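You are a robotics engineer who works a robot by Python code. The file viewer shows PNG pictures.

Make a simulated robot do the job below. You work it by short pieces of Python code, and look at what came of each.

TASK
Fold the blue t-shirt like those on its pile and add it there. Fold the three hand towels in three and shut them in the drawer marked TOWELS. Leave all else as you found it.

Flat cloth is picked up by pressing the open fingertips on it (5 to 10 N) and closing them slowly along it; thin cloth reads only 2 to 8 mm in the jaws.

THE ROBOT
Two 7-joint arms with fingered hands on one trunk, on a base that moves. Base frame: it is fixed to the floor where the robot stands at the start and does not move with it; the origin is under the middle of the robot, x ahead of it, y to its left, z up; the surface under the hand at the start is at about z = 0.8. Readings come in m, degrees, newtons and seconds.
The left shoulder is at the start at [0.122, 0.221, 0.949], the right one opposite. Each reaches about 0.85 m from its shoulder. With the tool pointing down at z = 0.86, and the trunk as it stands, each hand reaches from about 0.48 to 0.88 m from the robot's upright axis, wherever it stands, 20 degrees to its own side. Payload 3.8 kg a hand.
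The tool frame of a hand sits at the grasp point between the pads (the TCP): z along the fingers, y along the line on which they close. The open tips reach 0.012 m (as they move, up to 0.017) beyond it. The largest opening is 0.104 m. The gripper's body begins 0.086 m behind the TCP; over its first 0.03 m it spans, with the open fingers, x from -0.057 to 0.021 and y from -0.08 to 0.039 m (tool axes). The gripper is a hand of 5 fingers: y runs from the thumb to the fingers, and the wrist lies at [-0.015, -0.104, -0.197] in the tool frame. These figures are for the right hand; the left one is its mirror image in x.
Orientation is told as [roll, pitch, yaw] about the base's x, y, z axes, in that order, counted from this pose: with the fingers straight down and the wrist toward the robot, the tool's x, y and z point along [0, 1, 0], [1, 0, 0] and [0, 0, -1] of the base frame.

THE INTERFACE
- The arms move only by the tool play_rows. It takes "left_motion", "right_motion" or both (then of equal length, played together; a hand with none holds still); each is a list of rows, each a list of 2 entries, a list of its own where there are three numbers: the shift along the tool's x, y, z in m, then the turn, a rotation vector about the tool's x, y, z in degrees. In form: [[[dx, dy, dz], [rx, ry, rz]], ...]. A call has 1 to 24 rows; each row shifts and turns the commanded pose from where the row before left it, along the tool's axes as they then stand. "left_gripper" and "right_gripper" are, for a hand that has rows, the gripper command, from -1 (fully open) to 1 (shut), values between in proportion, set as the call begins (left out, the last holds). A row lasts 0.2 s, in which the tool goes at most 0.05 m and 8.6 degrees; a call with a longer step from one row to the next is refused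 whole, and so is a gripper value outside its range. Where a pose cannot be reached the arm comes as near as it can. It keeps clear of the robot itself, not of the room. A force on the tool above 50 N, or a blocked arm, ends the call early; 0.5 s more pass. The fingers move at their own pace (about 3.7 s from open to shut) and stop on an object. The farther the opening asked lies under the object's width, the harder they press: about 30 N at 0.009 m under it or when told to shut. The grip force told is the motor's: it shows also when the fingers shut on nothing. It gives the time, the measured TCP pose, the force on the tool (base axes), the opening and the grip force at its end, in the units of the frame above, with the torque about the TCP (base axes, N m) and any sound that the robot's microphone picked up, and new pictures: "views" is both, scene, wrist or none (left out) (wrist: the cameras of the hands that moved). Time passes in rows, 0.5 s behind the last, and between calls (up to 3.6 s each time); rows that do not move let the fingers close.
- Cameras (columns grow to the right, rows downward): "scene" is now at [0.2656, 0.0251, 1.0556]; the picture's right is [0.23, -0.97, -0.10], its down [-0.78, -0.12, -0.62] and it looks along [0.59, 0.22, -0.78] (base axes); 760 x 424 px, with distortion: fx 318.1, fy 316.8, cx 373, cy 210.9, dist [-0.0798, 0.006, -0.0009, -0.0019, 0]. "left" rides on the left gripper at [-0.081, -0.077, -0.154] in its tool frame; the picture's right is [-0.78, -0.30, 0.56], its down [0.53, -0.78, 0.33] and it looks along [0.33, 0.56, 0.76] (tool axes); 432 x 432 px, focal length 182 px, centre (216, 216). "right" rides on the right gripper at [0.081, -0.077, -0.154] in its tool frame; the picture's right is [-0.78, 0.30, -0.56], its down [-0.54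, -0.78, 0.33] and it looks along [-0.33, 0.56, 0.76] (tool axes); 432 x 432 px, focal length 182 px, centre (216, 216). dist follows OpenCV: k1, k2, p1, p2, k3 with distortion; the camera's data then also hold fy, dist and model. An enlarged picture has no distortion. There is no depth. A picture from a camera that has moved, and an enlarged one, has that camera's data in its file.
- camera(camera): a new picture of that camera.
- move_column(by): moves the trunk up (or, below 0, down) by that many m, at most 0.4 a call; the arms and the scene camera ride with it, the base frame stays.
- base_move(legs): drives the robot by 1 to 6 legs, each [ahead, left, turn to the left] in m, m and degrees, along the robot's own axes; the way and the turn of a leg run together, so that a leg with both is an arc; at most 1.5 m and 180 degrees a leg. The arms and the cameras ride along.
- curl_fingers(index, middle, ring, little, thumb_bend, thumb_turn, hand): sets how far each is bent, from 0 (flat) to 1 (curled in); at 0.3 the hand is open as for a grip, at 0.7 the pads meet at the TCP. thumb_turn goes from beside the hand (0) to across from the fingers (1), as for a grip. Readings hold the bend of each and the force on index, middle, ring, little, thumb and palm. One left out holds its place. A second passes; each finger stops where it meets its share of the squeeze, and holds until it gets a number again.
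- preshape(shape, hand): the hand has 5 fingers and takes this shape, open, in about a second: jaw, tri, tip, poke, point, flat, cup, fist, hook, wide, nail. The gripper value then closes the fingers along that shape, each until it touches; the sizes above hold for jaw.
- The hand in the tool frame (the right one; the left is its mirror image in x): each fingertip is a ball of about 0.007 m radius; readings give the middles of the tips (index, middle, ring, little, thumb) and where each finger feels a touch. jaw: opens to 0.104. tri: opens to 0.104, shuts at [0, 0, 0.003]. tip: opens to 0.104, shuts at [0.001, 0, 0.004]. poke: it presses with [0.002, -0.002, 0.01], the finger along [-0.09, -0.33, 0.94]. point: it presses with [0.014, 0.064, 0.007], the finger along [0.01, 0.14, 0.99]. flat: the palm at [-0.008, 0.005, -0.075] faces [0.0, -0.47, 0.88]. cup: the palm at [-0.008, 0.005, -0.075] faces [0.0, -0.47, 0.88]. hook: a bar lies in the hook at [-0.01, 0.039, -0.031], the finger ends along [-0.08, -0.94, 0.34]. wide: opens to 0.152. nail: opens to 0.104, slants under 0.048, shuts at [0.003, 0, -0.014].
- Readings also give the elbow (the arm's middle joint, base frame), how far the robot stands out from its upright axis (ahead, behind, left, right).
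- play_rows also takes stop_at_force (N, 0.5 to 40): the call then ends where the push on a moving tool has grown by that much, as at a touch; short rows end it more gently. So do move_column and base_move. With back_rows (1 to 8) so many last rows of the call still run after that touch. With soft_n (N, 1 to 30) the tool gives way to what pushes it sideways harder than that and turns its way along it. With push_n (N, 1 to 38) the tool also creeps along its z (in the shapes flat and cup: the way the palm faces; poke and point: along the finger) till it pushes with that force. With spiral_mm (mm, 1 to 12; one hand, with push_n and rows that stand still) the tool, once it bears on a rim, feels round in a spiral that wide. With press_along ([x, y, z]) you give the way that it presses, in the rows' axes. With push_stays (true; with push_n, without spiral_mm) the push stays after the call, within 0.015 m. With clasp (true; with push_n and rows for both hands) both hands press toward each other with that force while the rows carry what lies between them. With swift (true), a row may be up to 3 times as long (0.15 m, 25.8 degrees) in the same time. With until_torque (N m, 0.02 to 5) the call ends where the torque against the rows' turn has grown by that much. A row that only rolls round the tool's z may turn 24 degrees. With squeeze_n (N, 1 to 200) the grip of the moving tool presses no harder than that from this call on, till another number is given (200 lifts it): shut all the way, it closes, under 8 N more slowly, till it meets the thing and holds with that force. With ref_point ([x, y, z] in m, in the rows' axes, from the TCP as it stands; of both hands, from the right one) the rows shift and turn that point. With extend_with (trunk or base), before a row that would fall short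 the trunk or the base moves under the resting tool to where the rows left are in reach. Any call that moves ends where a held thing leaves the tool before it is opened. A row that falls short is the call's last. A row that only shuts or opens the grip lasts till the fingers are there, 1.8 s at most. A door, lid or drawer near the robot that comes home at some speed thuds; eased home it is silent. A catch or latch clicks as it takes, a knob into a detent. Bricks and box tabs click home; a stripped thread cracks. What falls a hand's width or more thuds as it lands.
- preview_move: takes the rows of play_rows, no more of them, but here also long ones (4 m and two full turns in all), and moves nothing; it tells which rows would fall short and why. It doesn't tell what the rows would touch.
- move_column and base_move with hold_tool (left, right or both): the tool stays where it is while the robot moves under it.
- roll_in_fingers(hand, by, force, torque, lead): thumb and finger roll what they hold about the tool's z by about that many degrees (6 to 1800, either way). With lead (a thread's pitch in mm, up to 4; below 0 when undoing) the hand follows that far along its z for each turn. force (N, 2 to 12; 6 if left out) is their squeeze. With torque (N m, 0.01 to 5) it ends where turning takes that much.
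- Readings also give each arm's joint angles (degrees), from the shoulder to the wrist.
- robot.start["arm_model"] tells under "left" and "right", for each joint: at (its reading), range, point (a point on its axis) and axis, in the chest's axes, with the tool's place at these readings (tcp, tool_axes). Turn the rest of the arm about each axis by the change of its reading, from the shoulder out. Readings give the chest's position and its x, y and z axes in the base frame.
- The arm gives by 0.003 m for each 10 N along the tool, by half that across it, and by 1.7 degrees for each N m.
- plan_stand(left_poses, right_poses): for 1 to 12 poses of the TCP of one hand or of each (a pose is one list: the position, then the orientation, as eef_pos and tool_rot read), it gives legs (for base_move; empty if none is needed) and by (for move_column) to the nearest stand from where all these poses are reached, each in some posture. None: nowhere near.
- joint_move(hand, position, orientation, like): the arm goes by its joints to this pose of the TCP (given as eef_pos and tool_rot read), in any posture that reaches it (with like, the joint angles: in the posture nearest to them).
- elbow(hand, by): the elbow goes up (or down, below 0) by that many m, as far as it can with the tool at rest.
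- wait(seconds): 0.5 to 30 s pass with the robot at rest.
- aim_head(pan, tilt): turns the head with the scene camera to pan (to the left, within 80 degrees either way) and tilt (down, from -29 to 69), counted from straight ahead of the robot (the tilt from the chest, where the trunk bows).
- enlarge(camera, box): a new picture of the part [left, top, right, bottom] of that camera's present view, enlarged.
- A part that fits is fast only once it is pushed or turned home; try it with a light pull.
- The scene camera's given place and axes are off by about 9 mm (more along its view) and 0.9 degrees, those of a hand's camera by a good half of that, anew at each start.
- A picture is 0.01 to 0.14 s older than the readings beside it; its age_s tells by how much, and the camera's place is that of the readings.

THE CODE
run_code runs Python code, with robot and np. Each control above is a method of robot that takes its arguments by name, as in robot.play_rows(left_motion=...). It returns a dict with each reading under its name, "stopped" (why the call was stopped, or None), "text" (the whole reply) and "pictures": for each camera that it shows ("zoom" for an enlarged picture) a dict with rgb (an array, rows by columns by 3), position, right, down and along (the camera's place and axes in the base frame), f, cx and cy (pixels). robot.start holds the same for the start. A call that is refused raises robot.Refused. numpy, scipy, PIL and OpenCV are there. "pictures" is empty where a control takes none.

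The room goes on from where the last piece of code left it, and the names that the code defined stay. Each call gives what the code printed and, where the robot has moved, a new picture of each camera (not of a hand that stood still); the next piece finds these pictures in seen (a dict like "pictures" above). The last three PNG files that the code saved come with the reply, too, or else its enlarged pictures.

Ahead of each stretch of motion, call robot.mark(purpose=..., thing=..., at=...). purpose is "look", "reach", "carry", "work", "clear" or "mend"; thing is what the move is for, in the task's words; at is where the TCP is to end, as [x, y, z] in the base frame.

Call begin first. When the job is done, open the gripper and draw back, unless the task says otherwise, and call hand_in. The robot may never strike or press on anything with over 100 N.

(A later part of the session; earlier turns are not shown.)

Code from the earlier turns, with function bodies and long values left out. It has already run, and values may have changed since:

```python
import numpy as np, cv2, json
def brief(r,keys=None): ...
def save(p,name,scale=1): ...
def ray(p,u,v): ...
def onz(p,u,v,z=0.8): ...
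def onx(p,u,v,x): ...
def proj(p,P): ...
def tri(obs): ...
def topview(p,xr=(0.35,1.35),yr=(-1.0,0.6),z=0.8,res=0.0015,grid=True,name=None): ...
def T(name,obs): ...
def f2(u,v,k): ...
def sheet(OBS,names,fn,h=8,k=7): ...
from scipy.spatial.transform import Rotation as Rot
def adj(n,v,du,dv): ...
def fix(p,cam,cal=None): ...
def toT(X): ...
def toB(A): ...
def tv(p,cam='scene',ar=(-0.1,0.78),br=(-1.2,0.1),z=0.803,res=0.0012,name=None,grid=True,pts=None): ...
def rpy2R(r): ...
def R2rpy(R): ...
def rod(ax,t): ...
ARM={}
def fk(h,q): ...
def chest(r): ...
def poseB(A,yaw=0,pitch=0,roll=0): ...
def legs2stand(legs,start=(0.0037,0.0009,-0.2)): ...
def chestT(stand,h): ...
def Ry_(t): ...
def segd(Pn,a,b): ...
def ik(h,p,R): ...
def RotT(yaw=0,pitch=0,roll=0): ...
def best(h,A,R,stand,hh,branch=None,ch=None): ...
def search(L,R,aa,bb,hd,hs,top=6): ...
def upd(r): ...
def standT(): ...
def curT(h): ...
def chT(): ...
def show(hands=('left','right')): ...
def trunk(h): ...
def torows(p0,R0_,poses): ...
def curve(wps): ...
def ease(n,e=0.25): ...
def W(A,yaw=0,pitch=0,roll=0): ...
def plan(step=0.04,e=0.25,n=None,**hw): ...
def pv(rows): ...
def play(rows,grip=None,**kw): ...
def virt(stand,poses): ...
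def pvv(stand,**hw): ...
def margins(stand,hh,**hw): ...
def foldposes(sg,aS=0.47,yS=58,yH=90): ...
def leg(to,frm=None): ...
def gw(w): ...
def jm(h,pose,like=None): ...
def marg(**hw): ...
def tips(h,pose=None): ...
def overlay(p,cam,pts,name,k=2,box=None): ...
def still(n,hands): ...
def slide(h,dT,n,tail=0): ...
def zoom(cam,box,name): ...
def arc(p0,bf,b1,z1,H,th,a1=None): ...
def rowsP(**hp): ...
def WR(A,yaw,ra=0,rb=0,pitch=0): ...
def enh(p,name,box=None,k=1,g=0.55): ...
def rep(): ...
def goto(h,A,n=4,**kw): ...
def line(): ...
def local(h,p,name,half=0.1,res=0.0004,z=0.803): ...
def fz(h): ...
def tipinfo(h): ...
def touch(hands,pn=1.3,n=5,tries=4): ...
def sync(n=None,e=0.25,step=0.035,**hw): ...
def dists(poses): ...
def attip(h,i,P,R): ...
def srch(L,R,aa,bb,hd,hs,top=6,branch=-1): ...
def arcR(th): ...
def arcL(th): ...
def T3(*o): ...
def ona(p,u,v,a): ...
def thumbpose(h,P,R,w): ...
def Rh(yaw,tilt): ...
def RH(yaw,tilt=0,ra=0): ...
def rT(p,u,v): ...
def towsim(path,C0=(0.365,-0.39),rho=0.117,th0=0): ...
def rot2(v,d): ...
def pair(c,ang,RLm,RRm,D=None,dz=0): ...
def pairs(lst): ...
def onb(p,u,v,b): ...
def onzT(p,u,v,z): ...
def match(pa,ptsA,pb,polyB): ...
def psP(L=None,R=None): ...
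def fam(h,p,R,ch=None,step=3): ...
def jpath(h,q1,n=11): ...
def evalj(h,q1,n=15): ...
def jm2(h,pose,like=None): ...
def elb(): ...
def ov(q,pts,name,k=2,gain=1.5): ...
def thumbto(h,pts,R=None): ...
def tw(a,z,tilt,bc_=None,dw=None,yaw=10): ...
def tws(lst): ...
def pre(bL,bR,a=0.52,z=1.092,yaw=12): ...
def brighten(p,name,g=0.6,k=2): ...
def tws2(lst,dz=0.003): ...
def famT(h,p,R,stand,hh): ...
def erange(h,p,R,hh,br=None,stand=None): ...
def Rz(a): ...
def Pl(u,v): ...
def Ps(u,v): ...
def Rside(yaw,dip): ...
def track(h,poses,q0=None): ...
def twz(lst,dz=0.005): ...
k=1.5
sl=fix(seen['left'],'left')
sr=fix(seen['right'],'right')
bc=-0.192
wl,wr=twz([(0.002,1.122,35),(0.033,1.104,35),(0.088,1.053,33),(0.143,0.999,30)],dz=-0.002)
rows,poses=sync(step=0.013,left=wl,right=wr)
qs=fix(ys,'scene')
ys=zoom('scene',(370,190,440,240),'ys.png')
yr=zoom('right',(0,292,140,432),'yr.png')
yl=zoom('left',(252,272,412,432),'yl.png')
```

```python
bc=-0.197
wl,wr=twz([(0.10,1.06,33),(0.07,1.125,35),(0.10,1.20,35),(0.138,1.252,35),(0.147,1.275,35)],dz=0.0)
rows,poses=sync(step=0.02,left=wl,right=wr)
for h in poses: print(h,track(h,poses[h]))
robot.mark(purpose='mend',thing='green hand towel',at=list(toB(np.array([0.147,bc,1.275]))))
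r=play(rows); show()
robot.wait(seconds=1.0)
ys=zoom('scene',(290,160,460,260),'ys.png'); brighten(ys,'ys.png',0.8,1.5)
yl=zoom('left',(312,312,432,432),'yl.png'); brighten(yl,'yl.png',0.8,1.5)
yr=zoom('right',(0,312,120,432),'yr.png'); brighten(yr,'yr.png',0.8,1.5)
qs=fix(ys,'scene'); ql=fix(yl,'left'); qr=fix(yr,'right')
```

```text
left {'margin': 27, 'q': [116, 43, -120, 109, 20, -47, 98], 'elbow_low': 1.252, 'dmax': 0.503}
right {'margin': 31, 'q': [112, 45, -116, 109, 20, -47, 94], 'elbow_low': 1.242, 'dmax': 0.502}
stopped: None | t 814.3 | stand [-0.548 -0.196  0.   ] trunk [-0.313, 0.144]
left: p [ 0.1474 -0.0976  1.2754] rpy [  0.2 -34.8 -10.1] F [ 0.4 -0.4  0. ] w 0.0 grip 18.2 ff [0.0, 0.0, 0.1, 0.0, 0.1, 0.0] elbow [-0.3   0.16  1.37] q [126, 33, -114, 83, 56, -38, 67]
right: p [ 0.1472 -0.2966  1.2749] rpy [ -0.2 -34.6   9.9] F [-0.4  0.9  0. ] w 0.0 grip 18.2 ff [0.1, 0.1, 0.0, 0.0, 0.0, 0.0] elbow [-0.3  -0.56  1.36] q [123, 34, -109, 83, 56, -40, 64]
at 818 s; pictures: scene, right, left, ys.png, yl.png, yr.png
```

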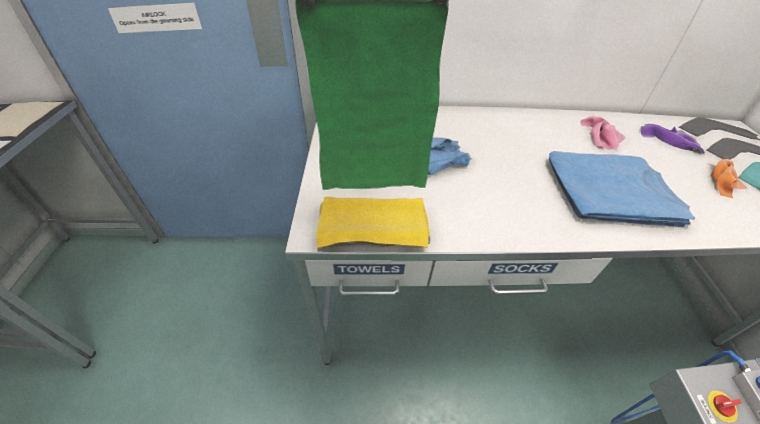

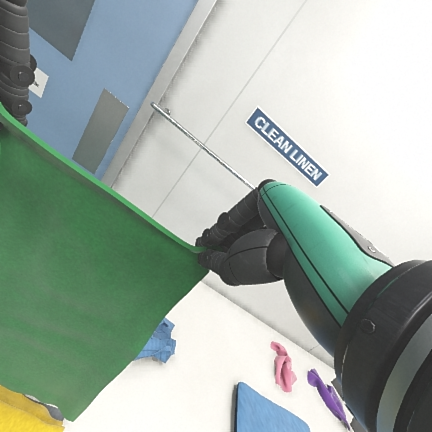

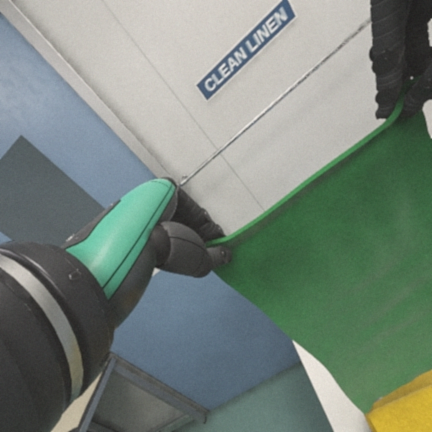

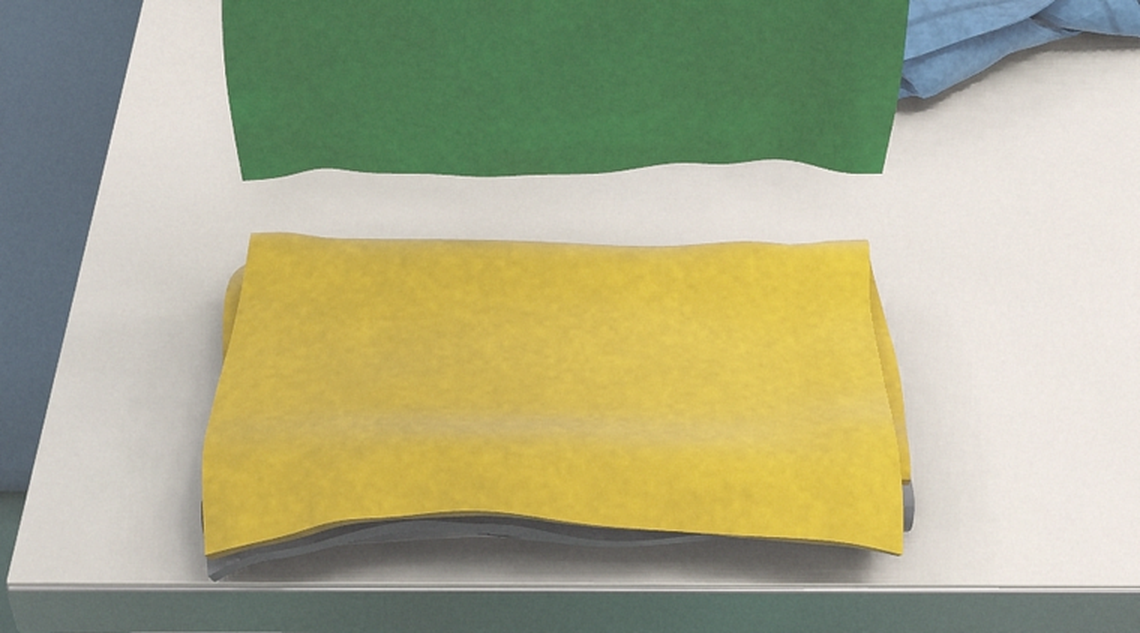

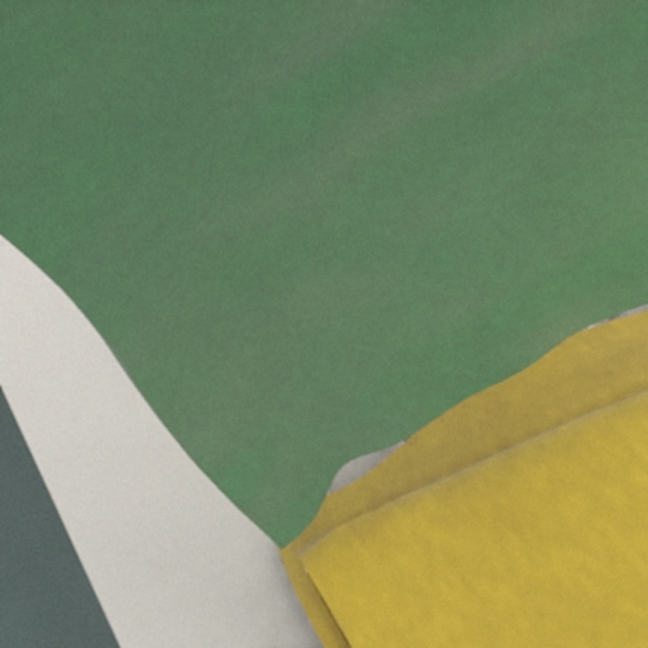

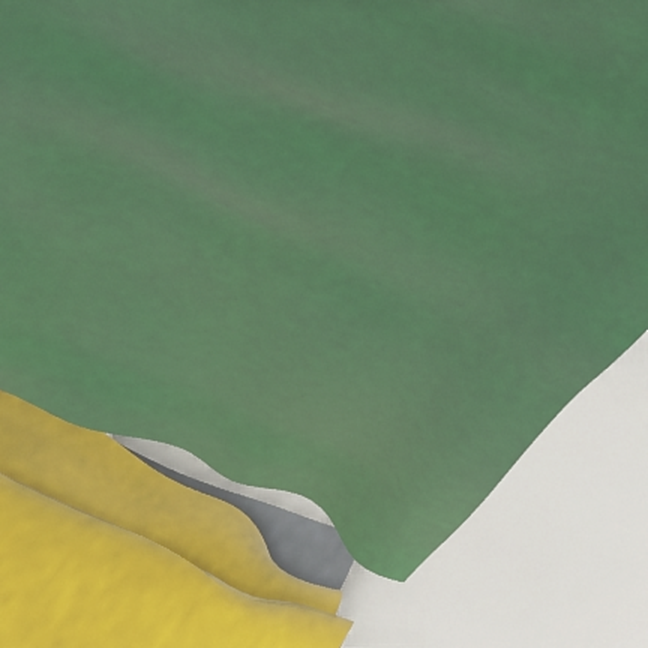

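```python
k=1.5
print('green L',T3((qs,243/k,180/k),(ql,281/k,548/k)))
print('green R',T3((qs,882/k,173/k),(qr,404/k,581/k)))
print('yellow far L',T3((qs,251/k,233/k),(ql,302/k,557/k)),'R',T3((qs,868/k,240/k),(qr,353/k,621/k)))
def gcorn(p):
    im=p['rgb'].astype(int); m=(im[...,1]>im[...,0]+20)&(im[...,1]>im[...,2]+10)
    ys_,xs_=np.nonzero(m); i=np.argmax(ys_*3-xs_); j=np.argmax(ys_*3+xs_); return (xs_[i],ys_[i]),(xs_[j],ys_[j])
print(gcorn(ys))
for i in range(2):
    robot.wait(seconds=0.5); p=robot.enlarge(camera='scene',box=[290,160,460,260])['pictures']['zoom']; print(gcorn(p))
```

```text
green L (array([ 0.1372, -0.0778,  0.8707]), [0.0006, 0.0006])
green R (array([ 0.1322, -0.3215,  0.8804]), [0.0016, 0.0016])
yellow far L (array([ 0.1452, -0.077 ,  0.836 ]), [0.0009, 0.0009]) R (array([ 0.1314, -0.3197,  0.8467]), [0.0009, 0.0009])
((np.int64(450), np.int64(419)), (np.int64(508), np.int64(420)))
((np.int64(448), np.int64(421)), (np.int64(556), np.int64(408)))
((np.int64(389), np.int64(416)), (np.int64(518), np.int64(421)))
at 819 s; pictures: scene, 1027_zoom.png, 1029_zoom.png
```

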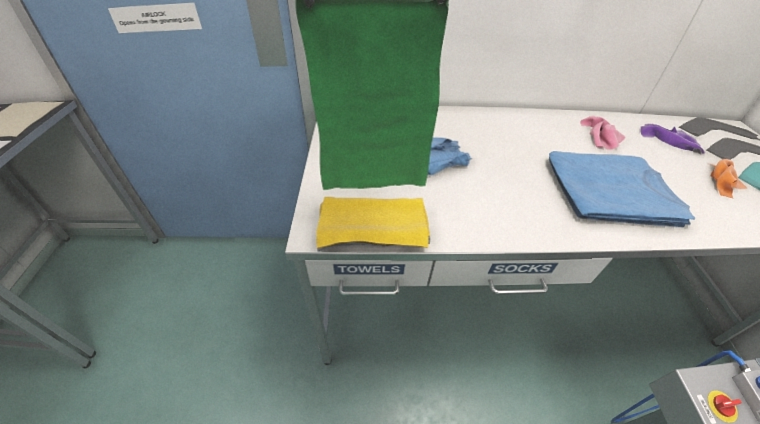

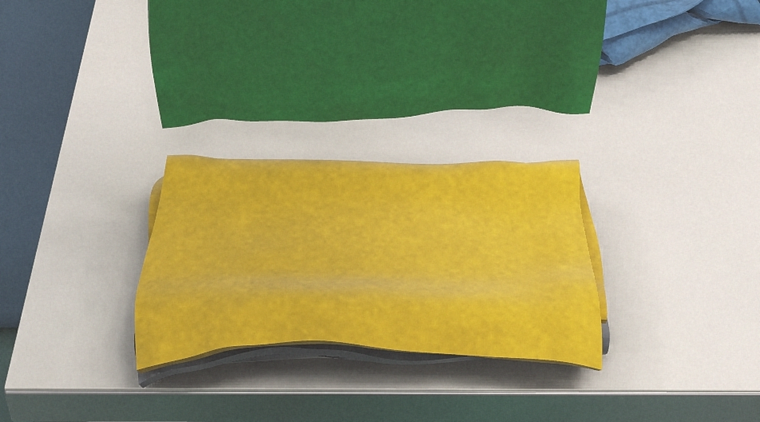

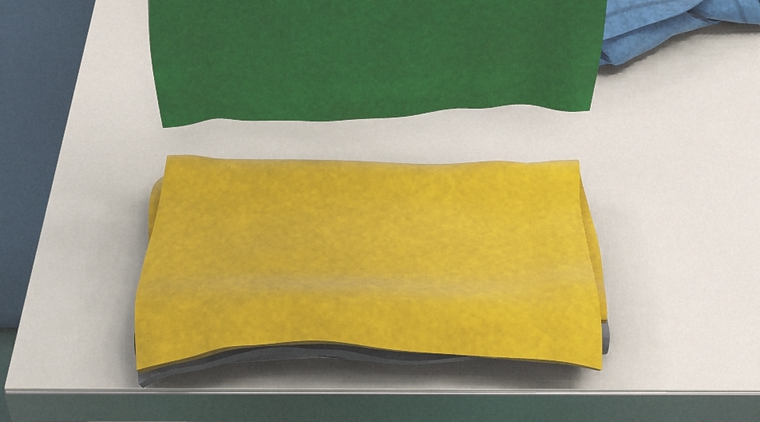

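```python
bc=-0.1965
wl,wr=twz([(0.160,1.256,35),(0.160,1.240,35),(0.150,1.230,35),(0.118,1.219,35),(0.066,1.188,35),(0.002,1.126,35)],dz=0.0)
rows,poses=sync(step=0.011,left=wl,right=wr)
print(len(rows['left']))
robot.mark(purpose='work',thing='green hand towel',at=list(toB(np.array([0.002,bc,1.126]))))
r=play(rows); show()
ys=zoom('scene',(270,140,480,280),'ys.png'); brighten(ys,'ys.png',0.8,1.5); qs=fix(ys,'scene')
```

```text
22
stopped: None | t 824.2 | stand [-0.548 -0.196  0.   ] trunk [-0.313, 0.144]
left: p [ 0.0022 -0.096   1.1261] rpy [  0.3 -35.1 -10. ] F [ 0.6 -0.3  0.1] w 0.0 grip 17.6 ff [0.1, 0.1, 0.0, 0.1, 0.0, 0.1] elbow [-0.33  0.24  1.31] q [117, 52, -117, 125, 19, -57, 96]
right: p [ 0.0031 -0.2968  1.1256] rpy [  0.3 -35.4  10.3] F [-0.5  0.9  0.2] w 0.0 grip 17.9 ff [0.0, 0.0, 0.0, 0.0, 0.0, 0.1] elbow [-0.34 -0.64  1.29] q [112, 54, -112, 125, 18, -56, 93]
at 825 s; pictures: scene, right, left, ys.png
```

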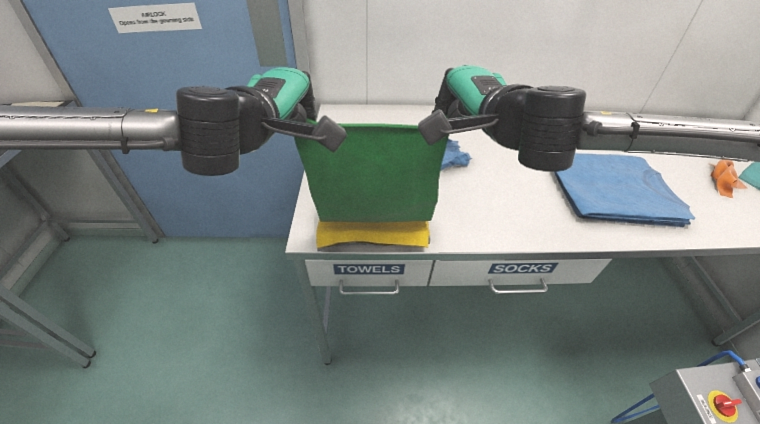

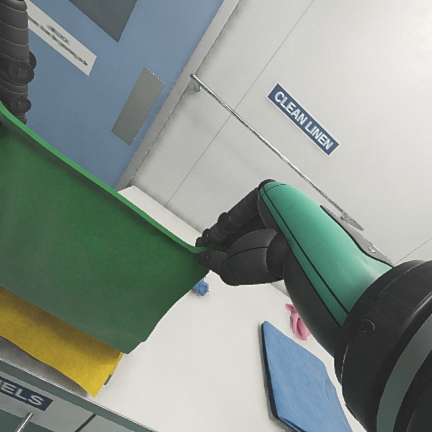

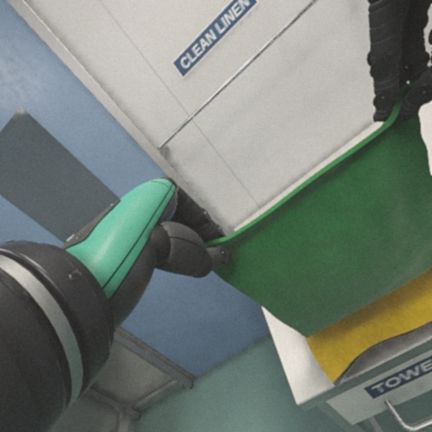

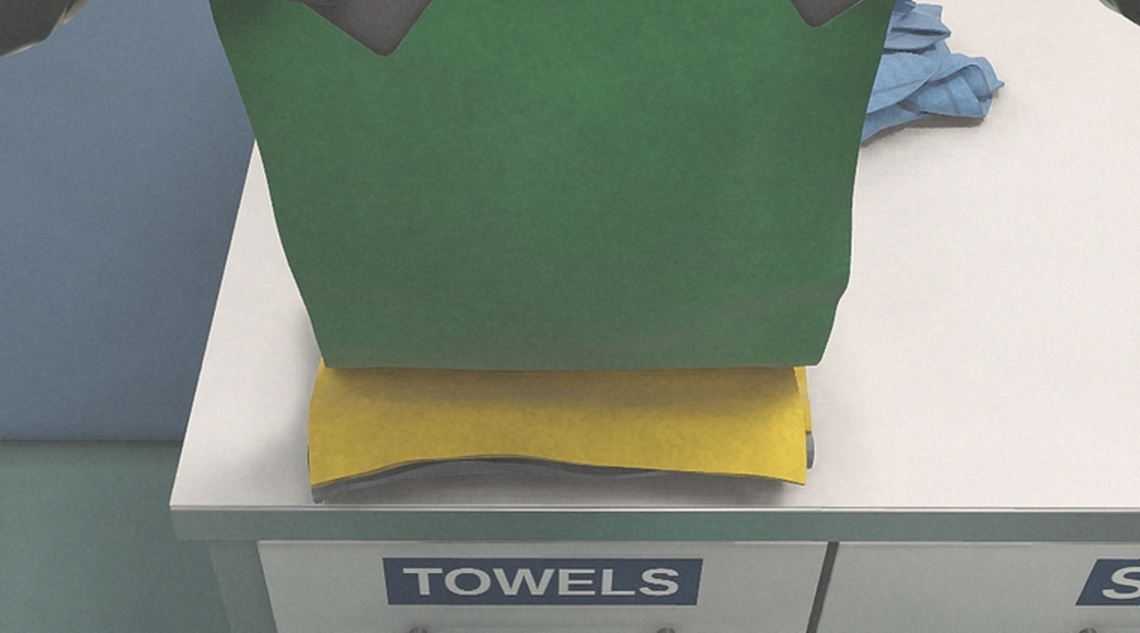

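```python
wl,wr=twz([(0.008,1.114,35),(0.05,1.097,35),(0.102,1.060,33),(0.150,1.012,30)],dz=0.0)
rows,poses=sync(step=0.012,left=wl,right=wr)
robot.mark(purpose='work',thing='green hand towel',at=list(toB(np.array([0.15,bc,1.012]))))
r=play(rows); show()
ys=zoom('scene',(270,140,480,280),'ys.png'); brighten(ys,'ys.png',0.8,1.5); qs=fix(ys,'scene')
```

```text
stopped: None | t 828.9 | stand [-0.548 -0.196  0.   ] trunk [-0.313, 0.144]
left: p [ 0.1495 -0.0981  1.0118] rpy [ -0.2 -30.1 -10.2] F [ 0.2 -1.5  0.2] w 0.0 grip 18.1 ff [0.0, 0.0, 0.0, 0.0, 0.0, 0.0] elbow [-0.26  0.16  1.25] q [100, 31, -118, 82, 17, -34, 98]
right: p [ 0.1498 -0.2972  1.0118] rpy [ -0.3 -30.    9.8] F [-0.5  2.2  0.2] w 0.0 grip 17.8 ff [0.0, 0.0, 0.1, 0.1, 0.0, 0.0] elbow [-0.26 -0.55  1.25] q [98, 33, -114, 82, 17, -35, 94]
at 829 s; pictures: scene, right, left, ys.png
```

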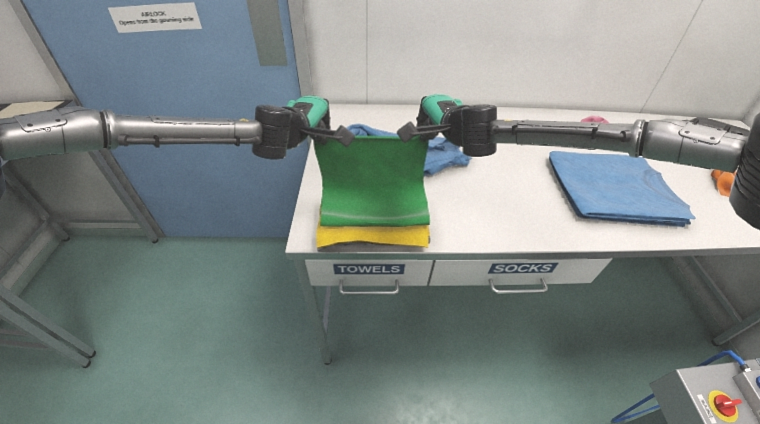

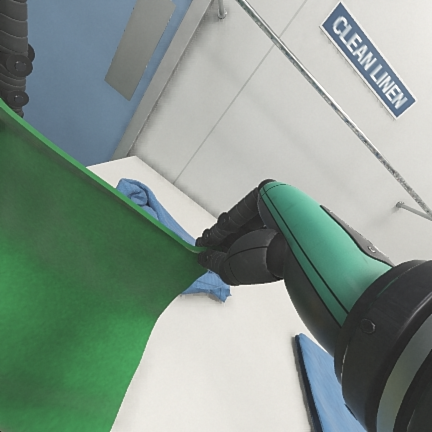

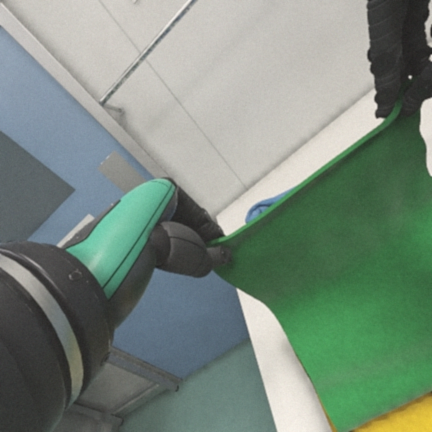

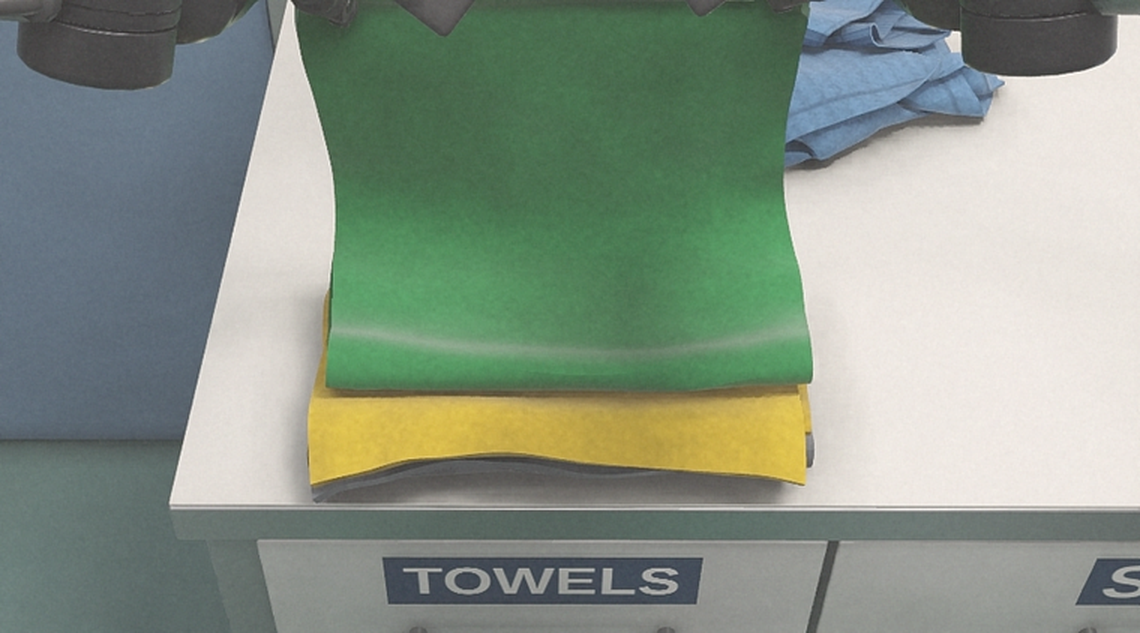

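```python
wl,wr=twz([(0.143,0.996,29),(0.119,0.972,26),(0.077,0.928,19),(0.038,0.894,10)],dz=0.0)
rows,poses=sync(step=0.012,left=wl,right=wr)
for h in poses: print(h,track(h,poses[h]))
robot.mark(purpose='work',thing='green hand towel',at=list(toB(np.array([0.038,bc,0.894]))))
r=play(rows); show()
ys=zoom('scene',(270,140,480,280),'ys.png'); brighten(ys,'ys.png',0.8,1.5); qs=fix(ys,'scene')
```

```text
left {'margin': 26, 'q': [95, 34, -121, 93, 33, -41, 87], 'elbow_low': 1.232, 'dmax': 0.507}
right {'margin': 31, 'q': [92, 36, -116, 94, 32, -42, 84], 'elbow_low': 1.22, 'dmax': 0.507}
stopped: None | t 832.5 | stand [-0.548 -0.196  0.   ] trunk [-0.313, 0.144]
left: p [ 0.0387 -0.0969  0.8949] rpy [ -0.  -10.   -9.7] F [ 0.3 -2.2  0.8] w 0.0 grip 17.8 ff [0.1, 0.0, 0.0, 0.1, 0.1, 0.0] elbow [-0.27  0.16  1.24] q [97, 33, -123, 93, 33, -40, 90]
right: p [ 0.0369 -0.2969  0.895 ] rpy [  0.3 -10.   10.1] F [-0.2  2.5  0.1] w 0.0 grip 18.4 ff [0.0, 0.0, 0.1, 0.0, 0.0, 0.0] elbow [-0.27 -0.56  1.24] q [96, 35, -122, 94, 33, -40, 88]
at 832 s; pictures: scene, right, left, ys.png
```

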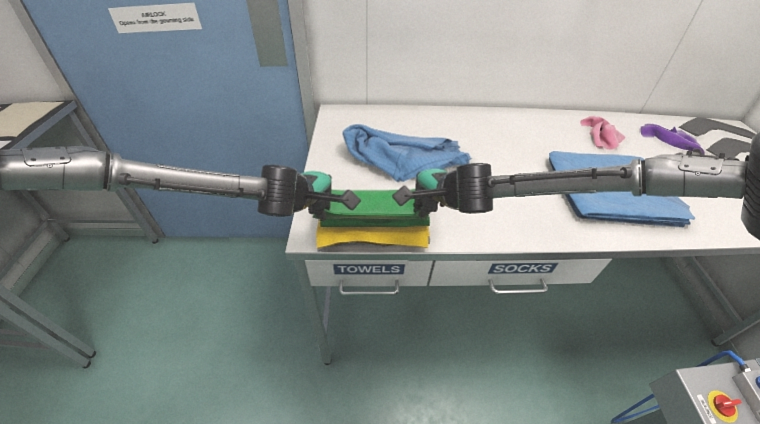

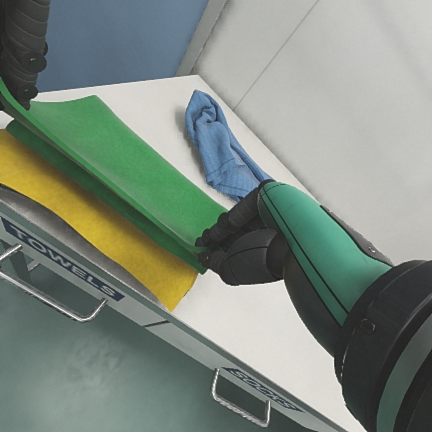

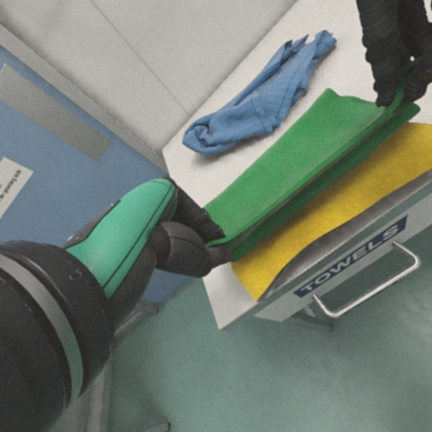

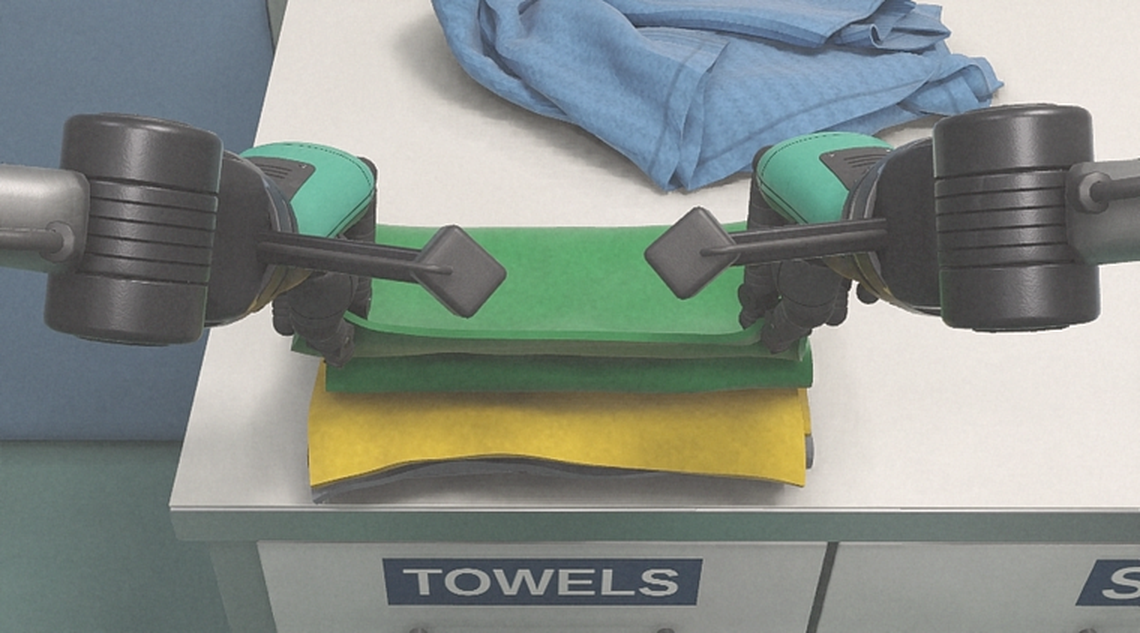

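```python
robot.mark(purpose='clear',thing='green hand towel',at=list(toB(np.array([0.038,bc,0.907]))))
rows={h:still(3,[h])[h]+slide(h,[0,0,0.012],6,8) for h in('left','right')}
r=play(rows,grip={'left':gw(0.096),'right':gw(0.096)}); show()
ys=zoom('scene',(270,140,480,280),'ys.png'); brighten(ys,'ys.png',0.8,1.5); qs=fix(ys,'scene')
```

```text
stopped: None | t 836.6 | stand [-0.548 -0.196  0.   ] trunk [-0.313, 0.144]
left: p [ 0.0378 -0.0964  0.9066] rpy [ -0.  -10.   -9.7] F [ 0.1 -0.1  0.4] w 0.0957 grip 0.0 ff [0.0, 0.0, 0.1, 0.0, 0.0, 0.0] elbow [-0.27  0.17  1.25] q [99, 34, -123, 95, 35, -41, 89]
right: p [ 0.0368 -0.2963  0.9067] rpy [  0.2 -10.   10.2] F [-0.5  0.2 -0.3] w 0.0952 grip 0.0 ff [0.1, 0.0, 0.1, 0.0, 0.0, 0.0] elbow [-0.27 -0.56  1.25] q [98, 35, -123, 95, 34, -40, 88]
at 837 s; pictures: scene, right, left, ys.png
```

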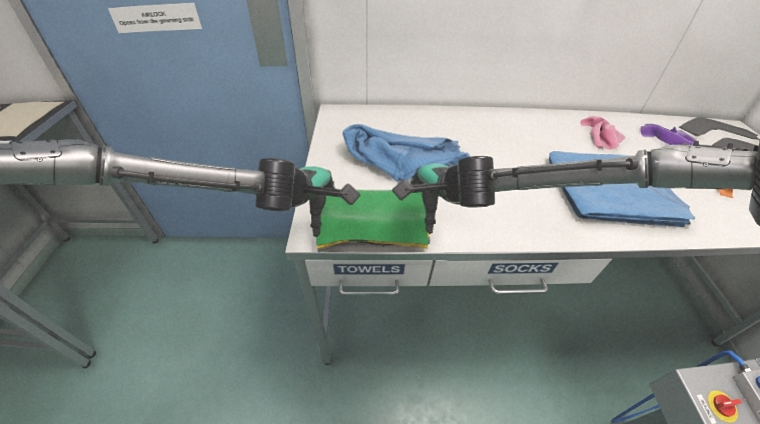

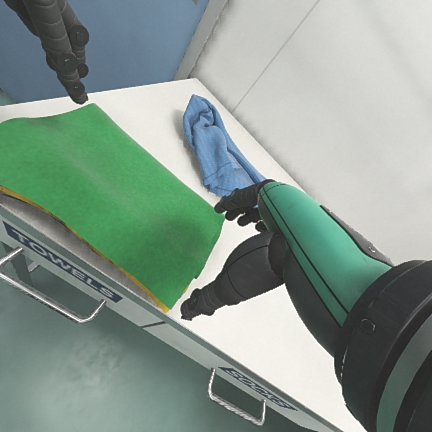

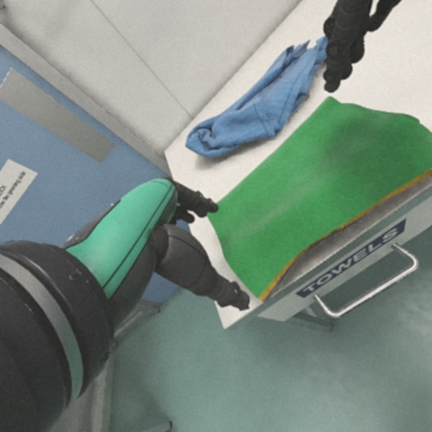

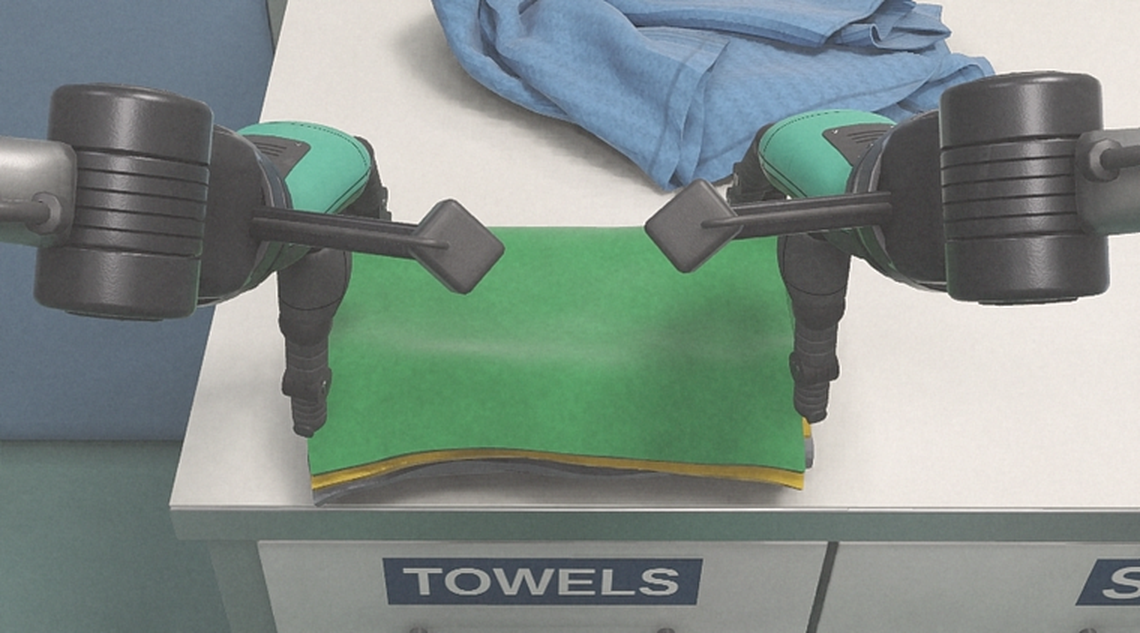

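```python
R0u=np.array([[0,-1,0],[0,0,-1],[1,0,0]],float).T
def Rup(yaw,dip): return Rz(yaw)@Rot.from_euler('y',dip,degrees=True).as_matrix()@R0u
bs=-0.197
def ups(lst,dw=0.16,yaw=8,b0=None):
    b0=bs if b0 is None else b0
    return [(np.array([a,b0+dw/2,z]),Rup(-yaw,d)) for a,z,d in lst],[(np.array([a,b0-dw/2,z]),Rup(yaw,d)) for a,z,d in lst]
seq=[(0.02,0.84,40),(-0.01,0.78,5),(-0.03,0.86,0),(-0.12,0.80,10),(-0.17,0.70,50),(-0.19,0.70,70)]
L,R_=ups(seq)
Hd=[(np.array([-0.028,-0.2,0.683]),RH(0,50)),(np.array([-0.33,-0.2,0.683]),RH(0,30))]
def best2(h,A,R,stand,hh,branch=None):
    c,Rc=chestT(stand,hh); p=Rc.T@(np.array(A)-c); Rl=Rc.T@R
    q,E,W,d=ik(h,p,Rl)
    if q is None: return -100,None,None,d
    rng=ARM[h]['rng']; m=np.minimum(q-rng[:,0],rng[:,1]-q); m[:,3]=np.minimum(m[:,3]*1.5,99); m=m.min(1)
    ts=np.linspace(0,1,5)[None,:,None]; fa=E[:,None]*(1-ts)+W*ts
    hp=np.array([W,(W+p)/2,p,p+Rl@np.array([-0.081 if h=='left' else 0.081,-0.077,-0.154])])
    cl=np.minimum(segd(fa,np.array([0,0,-0.3]),np.array([0.02,0,0.0])).min(1)-0.17,segd(hp,np.array([0,0,-0.3]),np.array([0.02,0,0.0])).min()-0.17)
    m=np.minimum(m,cl*400)
    if branch is not None: m=np.where(np.sign(q[:,5])==branch,m,-999)
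    i=np.argmax(m); return round(float(m[i])),q[i].round().astype(int).tolist(),(E[i]@Rc.T+c).round(2).tolist(),round(float(d),2)
for a in (-0.55,-0.62,-0.7):
  for hh in (0.0,0.08,0.15,0.25):
    print(a,hh,[best2('right',p,R,(a,-0.197,0),hh)[0::3] for p,R in R_],'handle',[best2('right',p,R,(a,-0.197,0),hh)[0::3] for p,R in Hd])
```

```text
-0.55 0.0 [(31, 0.41), (7, 0.27), (-100, np.float64(0.24175487834021572)), (-100, np.float64(0.1888629264250459)), (4, 0.26), (20, 0.32)] handle [(32, 0.35), (-60, 0.27)]
-0.55 0.08 [(41, 0.43), (27, 0.34), (12, 0.29), (-100, np.float64(0.2454601822702976)), (22, 0.32), (38, 0.37)] handle [(47, 0.44), (-45, 0.32)]
-0.55 0.15 [(45, 0.47), (49, 0.4), (30, 0.34), (19, 0.31), (41, 0.38), (39, 0.43)] handle [(42, 0.52), (-36, 0.39)]
-0.55 0.25 [(48, 0.52), (54, 0.49), (58, 0.43), (50, 0.4), (50, 0.47), (43, 0.51)] handle [(18, 0.62), (-5, 0.48)]
-0.62 0.0 [(33, 0.47), (26, 0.33), (16, 0.3), (-100, np.float64(0.24389469711189912)), (22, 0.32), (34, 0.38)] handle [(47, 0.39), (-39, 0.25)]
-0.62 0.08 [(42, 0.5), (48, 0.4), (32, 0.35), (15, 0.3), (41, 0.38), (36, 0.43)] handle [(45, 0.48), (-19, 0.32)]
-0.62 0.15 [(46, 0.53), (58, 0.46), (50, 0.4), (35, 0.36), (44, 0.44), (39, 0.49)] handle [(36, 0.55), (-11, 0.39)]
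-0.62 0.25 [(36, 0.58), (47, 0.54), (56, 0.48), (57, 0.45), (48, 0.52), (39, 0.56)] handle [(-100, np.float64(0.6521974050141596)), (11, 0.49)]
-0.7 0.0 [(36, 0.54), (50, 0.41), (41, 0.38), (20, 0.31), (39, 0.39), (33, 0.45)] handle [(47, 0.45), (-11, 0.26)]
-0.7 0.08 [(38, 0.57), (57, 0.47), (53, 0.42), (38, 0.37), (42, 0.45), (34, 0.5)] handle [(40, 0.53), (11, 0.34)]
-0.7 0.15 [(29, 0.61), (50, 0.52), (57, 0.47), (52, 0.42), (45, 0.5), (37, 0.55)] handle [(24, 0.6), (20, 0.41)]
-0.7 0.25 [(-100, np.float64(0.6582015796345398)), (32, 0.6), (46, 0.54), (52, 0.5), (36, 0.58), (-100, np.float64(0.6274732404547182))] handle [(-100, np.float64(0.698557668844733)), (32, 0.51)]
at 837 s; pictures: none, as the robot has not moved
```

```python
st=(-0.67,-0.197,0); hh=0.13
for br in(-1,1):
    print('branch',br)
    for (p,R),s in zip(R_,seq): print('  ',s,best2('right',p,R,st,hh,br))
    for t in (50,40): print('  handle',t,best2('right',np.array([-0.028,-0.2,0.683]),RH(0,t),st,hh,br))
    for t in (30,15,0): print('  pulled',t,best2('right',np.array([-0.33,-0.2,0.683]),RH(0,t),st,hh,br))
print(chestT(st,hh)[0])
```

```text
branch -1
   (0.02, 0.84, 40) (29, [101, 16, -103, 59, 89, -69, -143], [-0.32, -0.47, 1.1], 0.57)
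   (-0.01, 0.78, 5) (55, [73, 32, -88, 90, 19, -53, -107], [-0.38, -0.55, 0.99], 0.48)
   (-0.03, 0.86, 0) (55, [81, 38, -91, 104, 20, -60, -102], [-0.38, -0.58, 1.02], 0.43)
   (-0.12, 0.8, 10) (43, [82, 42, -100, 116, 23, -66, -95], [-0.39, -0.59, 1.03], 0.38)
   (-0.17, 0.7, 50) (45, [85, 31, -102, 95, 71, -70, -119], [-0.36, -0.54, 1.03], 0.46)
   (-0.19, 0.7, 70) (37, [91, 23, -108, 80, 98, -78, -132], [-0.34, -0.5, 1.05], 0.51)
  handle 50 (34, [55, 11, -90, 61, -50, -62, 120], [-0.41, -0.45, 0.9], 0.56)
  handle 40 (37, [58, 14, -89, 68, -35, -58, 109], [-0.4, -0.46, 0.91], 0.55)
  pulled 30 (7, [68, 17, -128, 116, -19, -108, 122], [-0.38, -0.48, 0.94], 0.38)
  pulled 15 (17, [81, 16, -129, 122, 5, -98, 128], [-0.35, -0.48, 0.99], 0.36)
  pulled 0 (28, [81, 23, -119, 122, 19, -86, 117], [-0.35, -0.51, 1.0], 0.35)
branch 1
   (0.02, 0.84, 40) (40, [95, 17, -91, 59, -101, 74, 36], [-0.33, -0.47, 1.08], 0.57)
   (-0.01, 0.78, 5) (12, [106, 20, -134, 90, -152, 41, 109], [-0.33, -0.5, 1.12], 0.48)
   (-0.03, 0.86, 0) (11, [117, 25, -134, 104, -153, 48, 112], [-0.34, -0.52, 1.16], 0.43)
   (-0.12, 0.8, 10) (13, [113, 28, -134, 116, -151, 55, 111], [-0.35, -0.54, 1.14], 0.38)
   (-0.17, 0.7, 50) (45, [85, 31, -102, 95, -109, 70, 61], [-0.36, -0.54, 1.03], 0.46)
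   (-0.19, 0.7, 70) (37, [91, 23, -108, 80, -82, 78, 48], [-0.34, -0.5, 1.05], 0.51)
  handle 50 (34, [53, 11, -86, 61, 127, 60, -61], [-0.42, -0.45, 0.89], 0.56)
  handle 40 (33, [42, 10, -63, 68, 129, 48, -84], [-0.45, -0.44, 0.86], 0.55)
  pulled 30 (7, [61, 21, -122, 116, 154, 105, -64], [-0.4, -0.5, 0.92], 0.38)
  pulled 15 (17, [19, 29, -74, 122, 146, 83, -102], [-0.56, -0.53, 0.84], 0.36)
  pulled 0 (13, [100, 10, -134, 122, -150, 78, -45], [-0.32, -0.45, 1.08], 0.35)
[-0.6509 -0.197   1.1151]
at 837 s; pictures: none, as the robot has not moved
```

```python
yl=zoom('left',(272,190,432,350),'yl.png'); brighten(yl,'yl.png',0.8,2)
yr=zoom('right',(0,190,160,350),'yr.png'); brighten(yr,'yr.png',0.8,2)
ys=zoom('scene',(290,225,450,315),'ys.png'); brighten(ys,'ys.png',0.8,1.5)
qs=fix(ys,'scene'); ql=fix(yl,'left'); qr=fix(yr,'right')
H=np.array([(-0.034,-0.123,0.686),(-0.034,-0.254,0.686),(0.01,-0.035,0.765),(0.01,-0.35,0.765),(0.01,-0.035,0.655),(0.01,-0.35,0.655)])
for q,k in((ql,2),(qr,2),(qs,1.5)): print((proj(q,toB(H))*k).round().tolist())
```

```text
[[347.0, 690.0], [805.0, 412.0], [-106.0, 669.0], [1056.0, -138.0], [45.0, 705.0], [946.0, 114.0]]
[[10.0, 403.0], [477.0, 683.0], [-221.0, -125.0], [956.0, 677.0], [-95.0, 125.0], [812.0, 710.0]]
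[[377.0, 464.0], [749.0, 465.0], [113.0, 227.0], [1037.0, 229.0], [154.0, 403.0], [990.0, 404.0]]
at 837 s; pictures: yl.png, yr.png, ys.png
```

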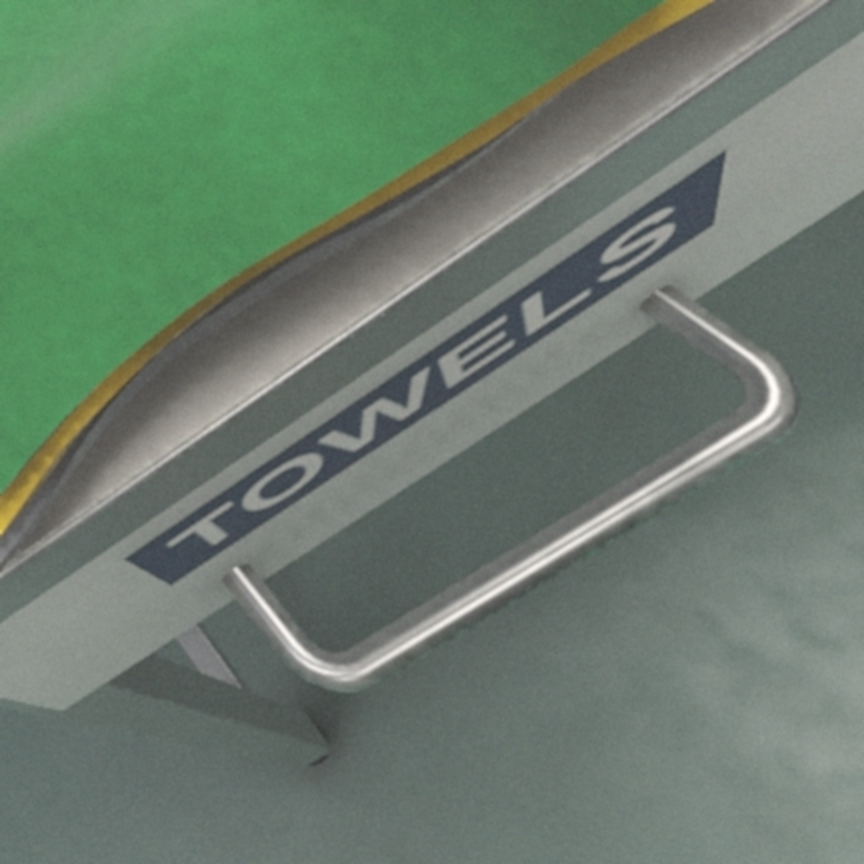

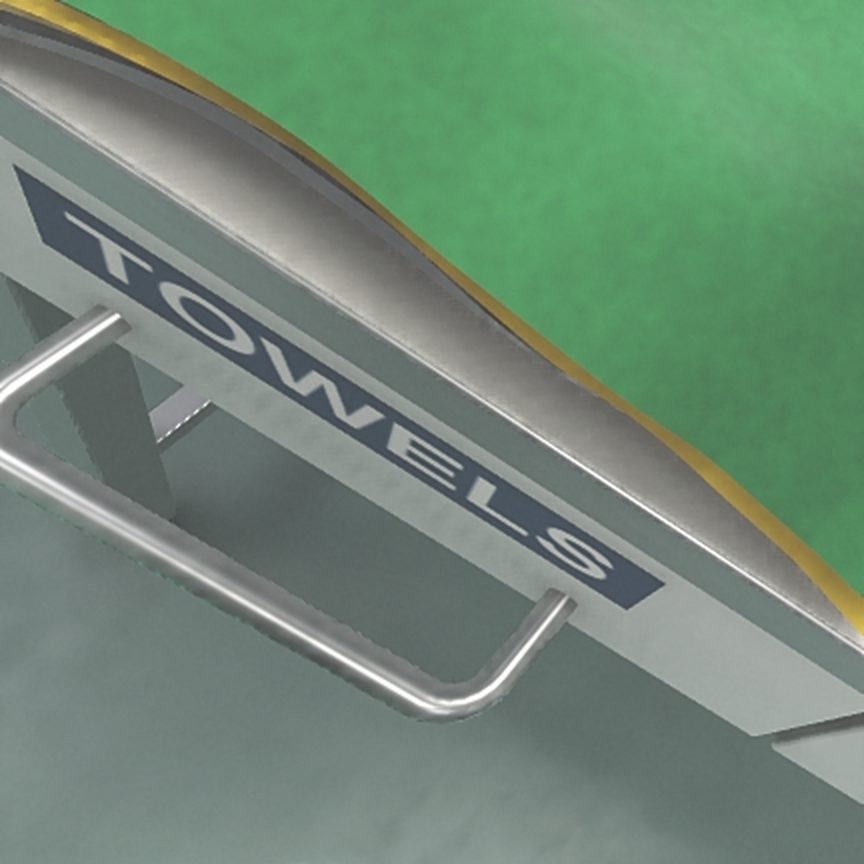

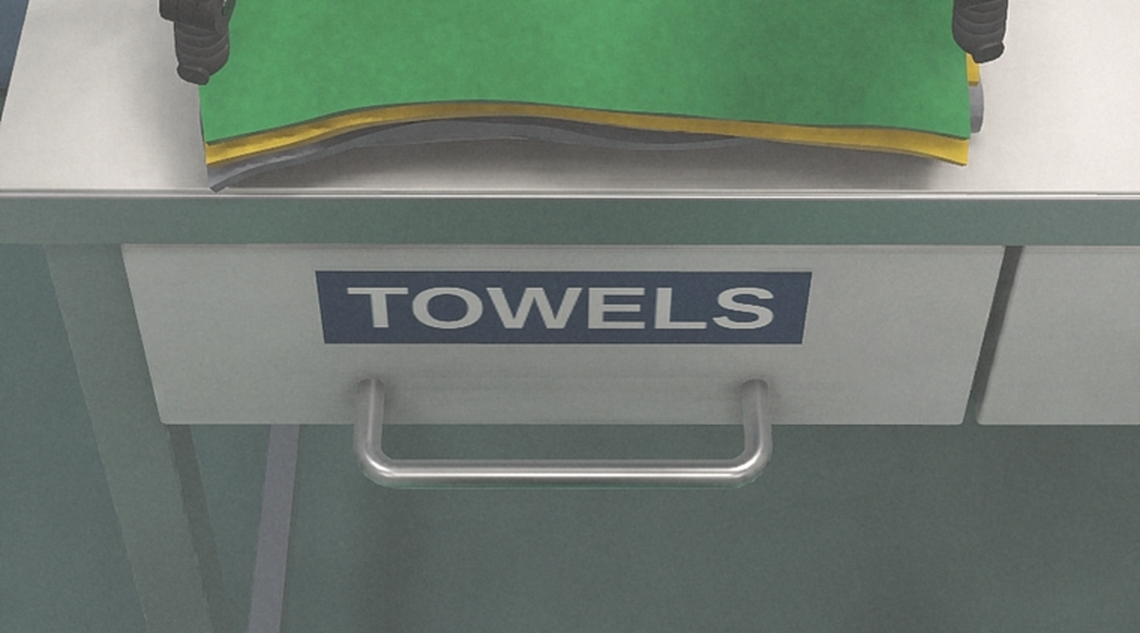

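```python
def t3(l=None,r=None,s=None):
    o=[]
    if l: o.append((ql,l[0]/2,l[1]/2))
    if r: o.append((qr,r[0]/2,r[1]/2))
    if s: o.append((qs,s[0]/1.5,s[1]/1.5))
    return T3(*o)
print('postL',t3((237,575),(116,320),(370,385)))
print('postR',t3((660,298),(562,600),(755,385)))
print('barL',t3((322,670),(-3,425),(376,463)))
print('barR',t3((778,392),(458,703),(752,464)))
for x in [((127,557),(12,164),(315,271)),((167,584),(43,241),(324,343)),((727,150),(665,583),(811,272)),((717,225),(627,610),(803,343))]: print('label',t3(*x))
print('botL',t3(l=(65,710),s=(162,422)),'botR',t3(r=(752,735),s=(962,423)))
match(ql,[(450/2,622/2),(560/2,553/2),(670/2,485/2)],qs,np.array([(400,472),(730,472)])/1.5)
print('table edge'); match(ql,[(100/2,510/2),(400/2,290/2),(700/2,85/2)],qs,np.array([(100,193),(1100,193)])/1.5)
print('green edge'); 
pg=np.array([(206,140),(300,118),(400,103),(490,100),(600,108),(720,122),(850,124),(968,137)])/1.5
match(ql,[(5/2,490/2),(100/2,385/2),(200/2,303/2),(400/2,180/2),(600/2,45/2)],qs,pg)
match(qr,[(100/2,40/2),(300/2,152/2),(500/2,315/2),(700/2,455/2),(860/2,600/2)],qs,pg)
```

```text
postL (array([-0.0027, -0.1194,  0.6874]), [0.0055, 0.0058, 0.0007])
postR (array([-0.0026, -0.2571,  0.6875]), [0.0055, 0.0054, 0.0009])
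barL (array([-0.0326, -0.1226,  0.6838]), [0.0059, 0.0063, 0.0004])
barR (array([-0.0343, -0.2539,  0.6879]), [0.0061, 0.0056, 0.0012])
label (array([-0.004 , -0.1055,  0.7602]), [0.0056, 0.0052, 0.0012])
label (array([-0.0025, -0.1043,  0.7151]), [0.0061, 0.0057, 0.0005])
label (array([-0.0023, -0.2712,  0.7567]), [0.0048, 0.0048, 0.0012])
label (array([-0.002 , -0.272 ,  0.7134]), [0.005, 0.005, 0.0013])
botL (array([ 0.0077, -0.0374,  0.6456]), [0.0002, 0.0002]) botR (array([-0.0078, -0.3337,  0.6703]), [0.0012, 0.0012])
(225.0, 311.0) [312. 315.] (array([-0.0318, -0.1556,  0.6772]), [0.0005, 0.0005])
(280.0, 276.5) [377. 315.] (array([-0.0313, -0.1896,  0.6765]), [0.0003, 0.0003])
(335.0, 242.5) [441. 315.] (array([-0.0305, -0.2229,  0.6744]), [0.0008, 0.0008])
table edge
(50.0, 255.0) [233. 129.] (array([ 0.002 , -0.1155,  0.7955]), [0.0026, 0.0026])
(200.0, 145.0) [400. 129.] (array([ 0.009 , -0.1985,  0.7846]), [0.0019, 0.0019])
(350.0, 42.5) [539. 129.] (array([ 0.0079, -0.2688,  0.7858]), [0.0015, 0.0015])
green edge
(2.5, 245.0) [200.  79.] (array([ 0.0045, -0.1041,  0.8304]), [0.0001, 0.0001])
(50.0, 192.5) [264.  69.] (array([ 0.011 , -0.1341,  0.8297]), [0.0001, 0.0001])
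(100.0, 151.5) [319.  67.] (array([ 0.0124, -0.1608,  0.8298]), [0.0001, 0.0001])
(200.0, 90.0) [410.  73.] (array([ 0.0081, -0.2044,  0.8307]), [0.0002, 0.0002])
(300.0, 22.5) [502.  82.] (array([ 0.0102, -0.249 ,  0.8219]), [0.0002, 0.0002])
(50.0, 20.0) [277.  68.] (array([-0.0141, -0.1429,  0.8605]), [0.0, 0.0])
(150.0, 76.0) [336.  67.] (array([-0.0083, -0.1696,  0.8542]), [0.0003, 0.0003])
(250.0, 157.5) [423.  75.] (array([-0.0108, -0.2098,  0.8522]), [0.0002, 0.0002])
(350.0, 227.5) [512.  82.] (array([-0.0082, -0.2517,  0.8442]), [0.0004, 0.0004])
(430.0, 300.0) [603.  87.] (array([-0.015 , -0.292 ,  0.8493]), [0.0, 0.0])
at 837 s; pictures: none, as the robot has not moved
```

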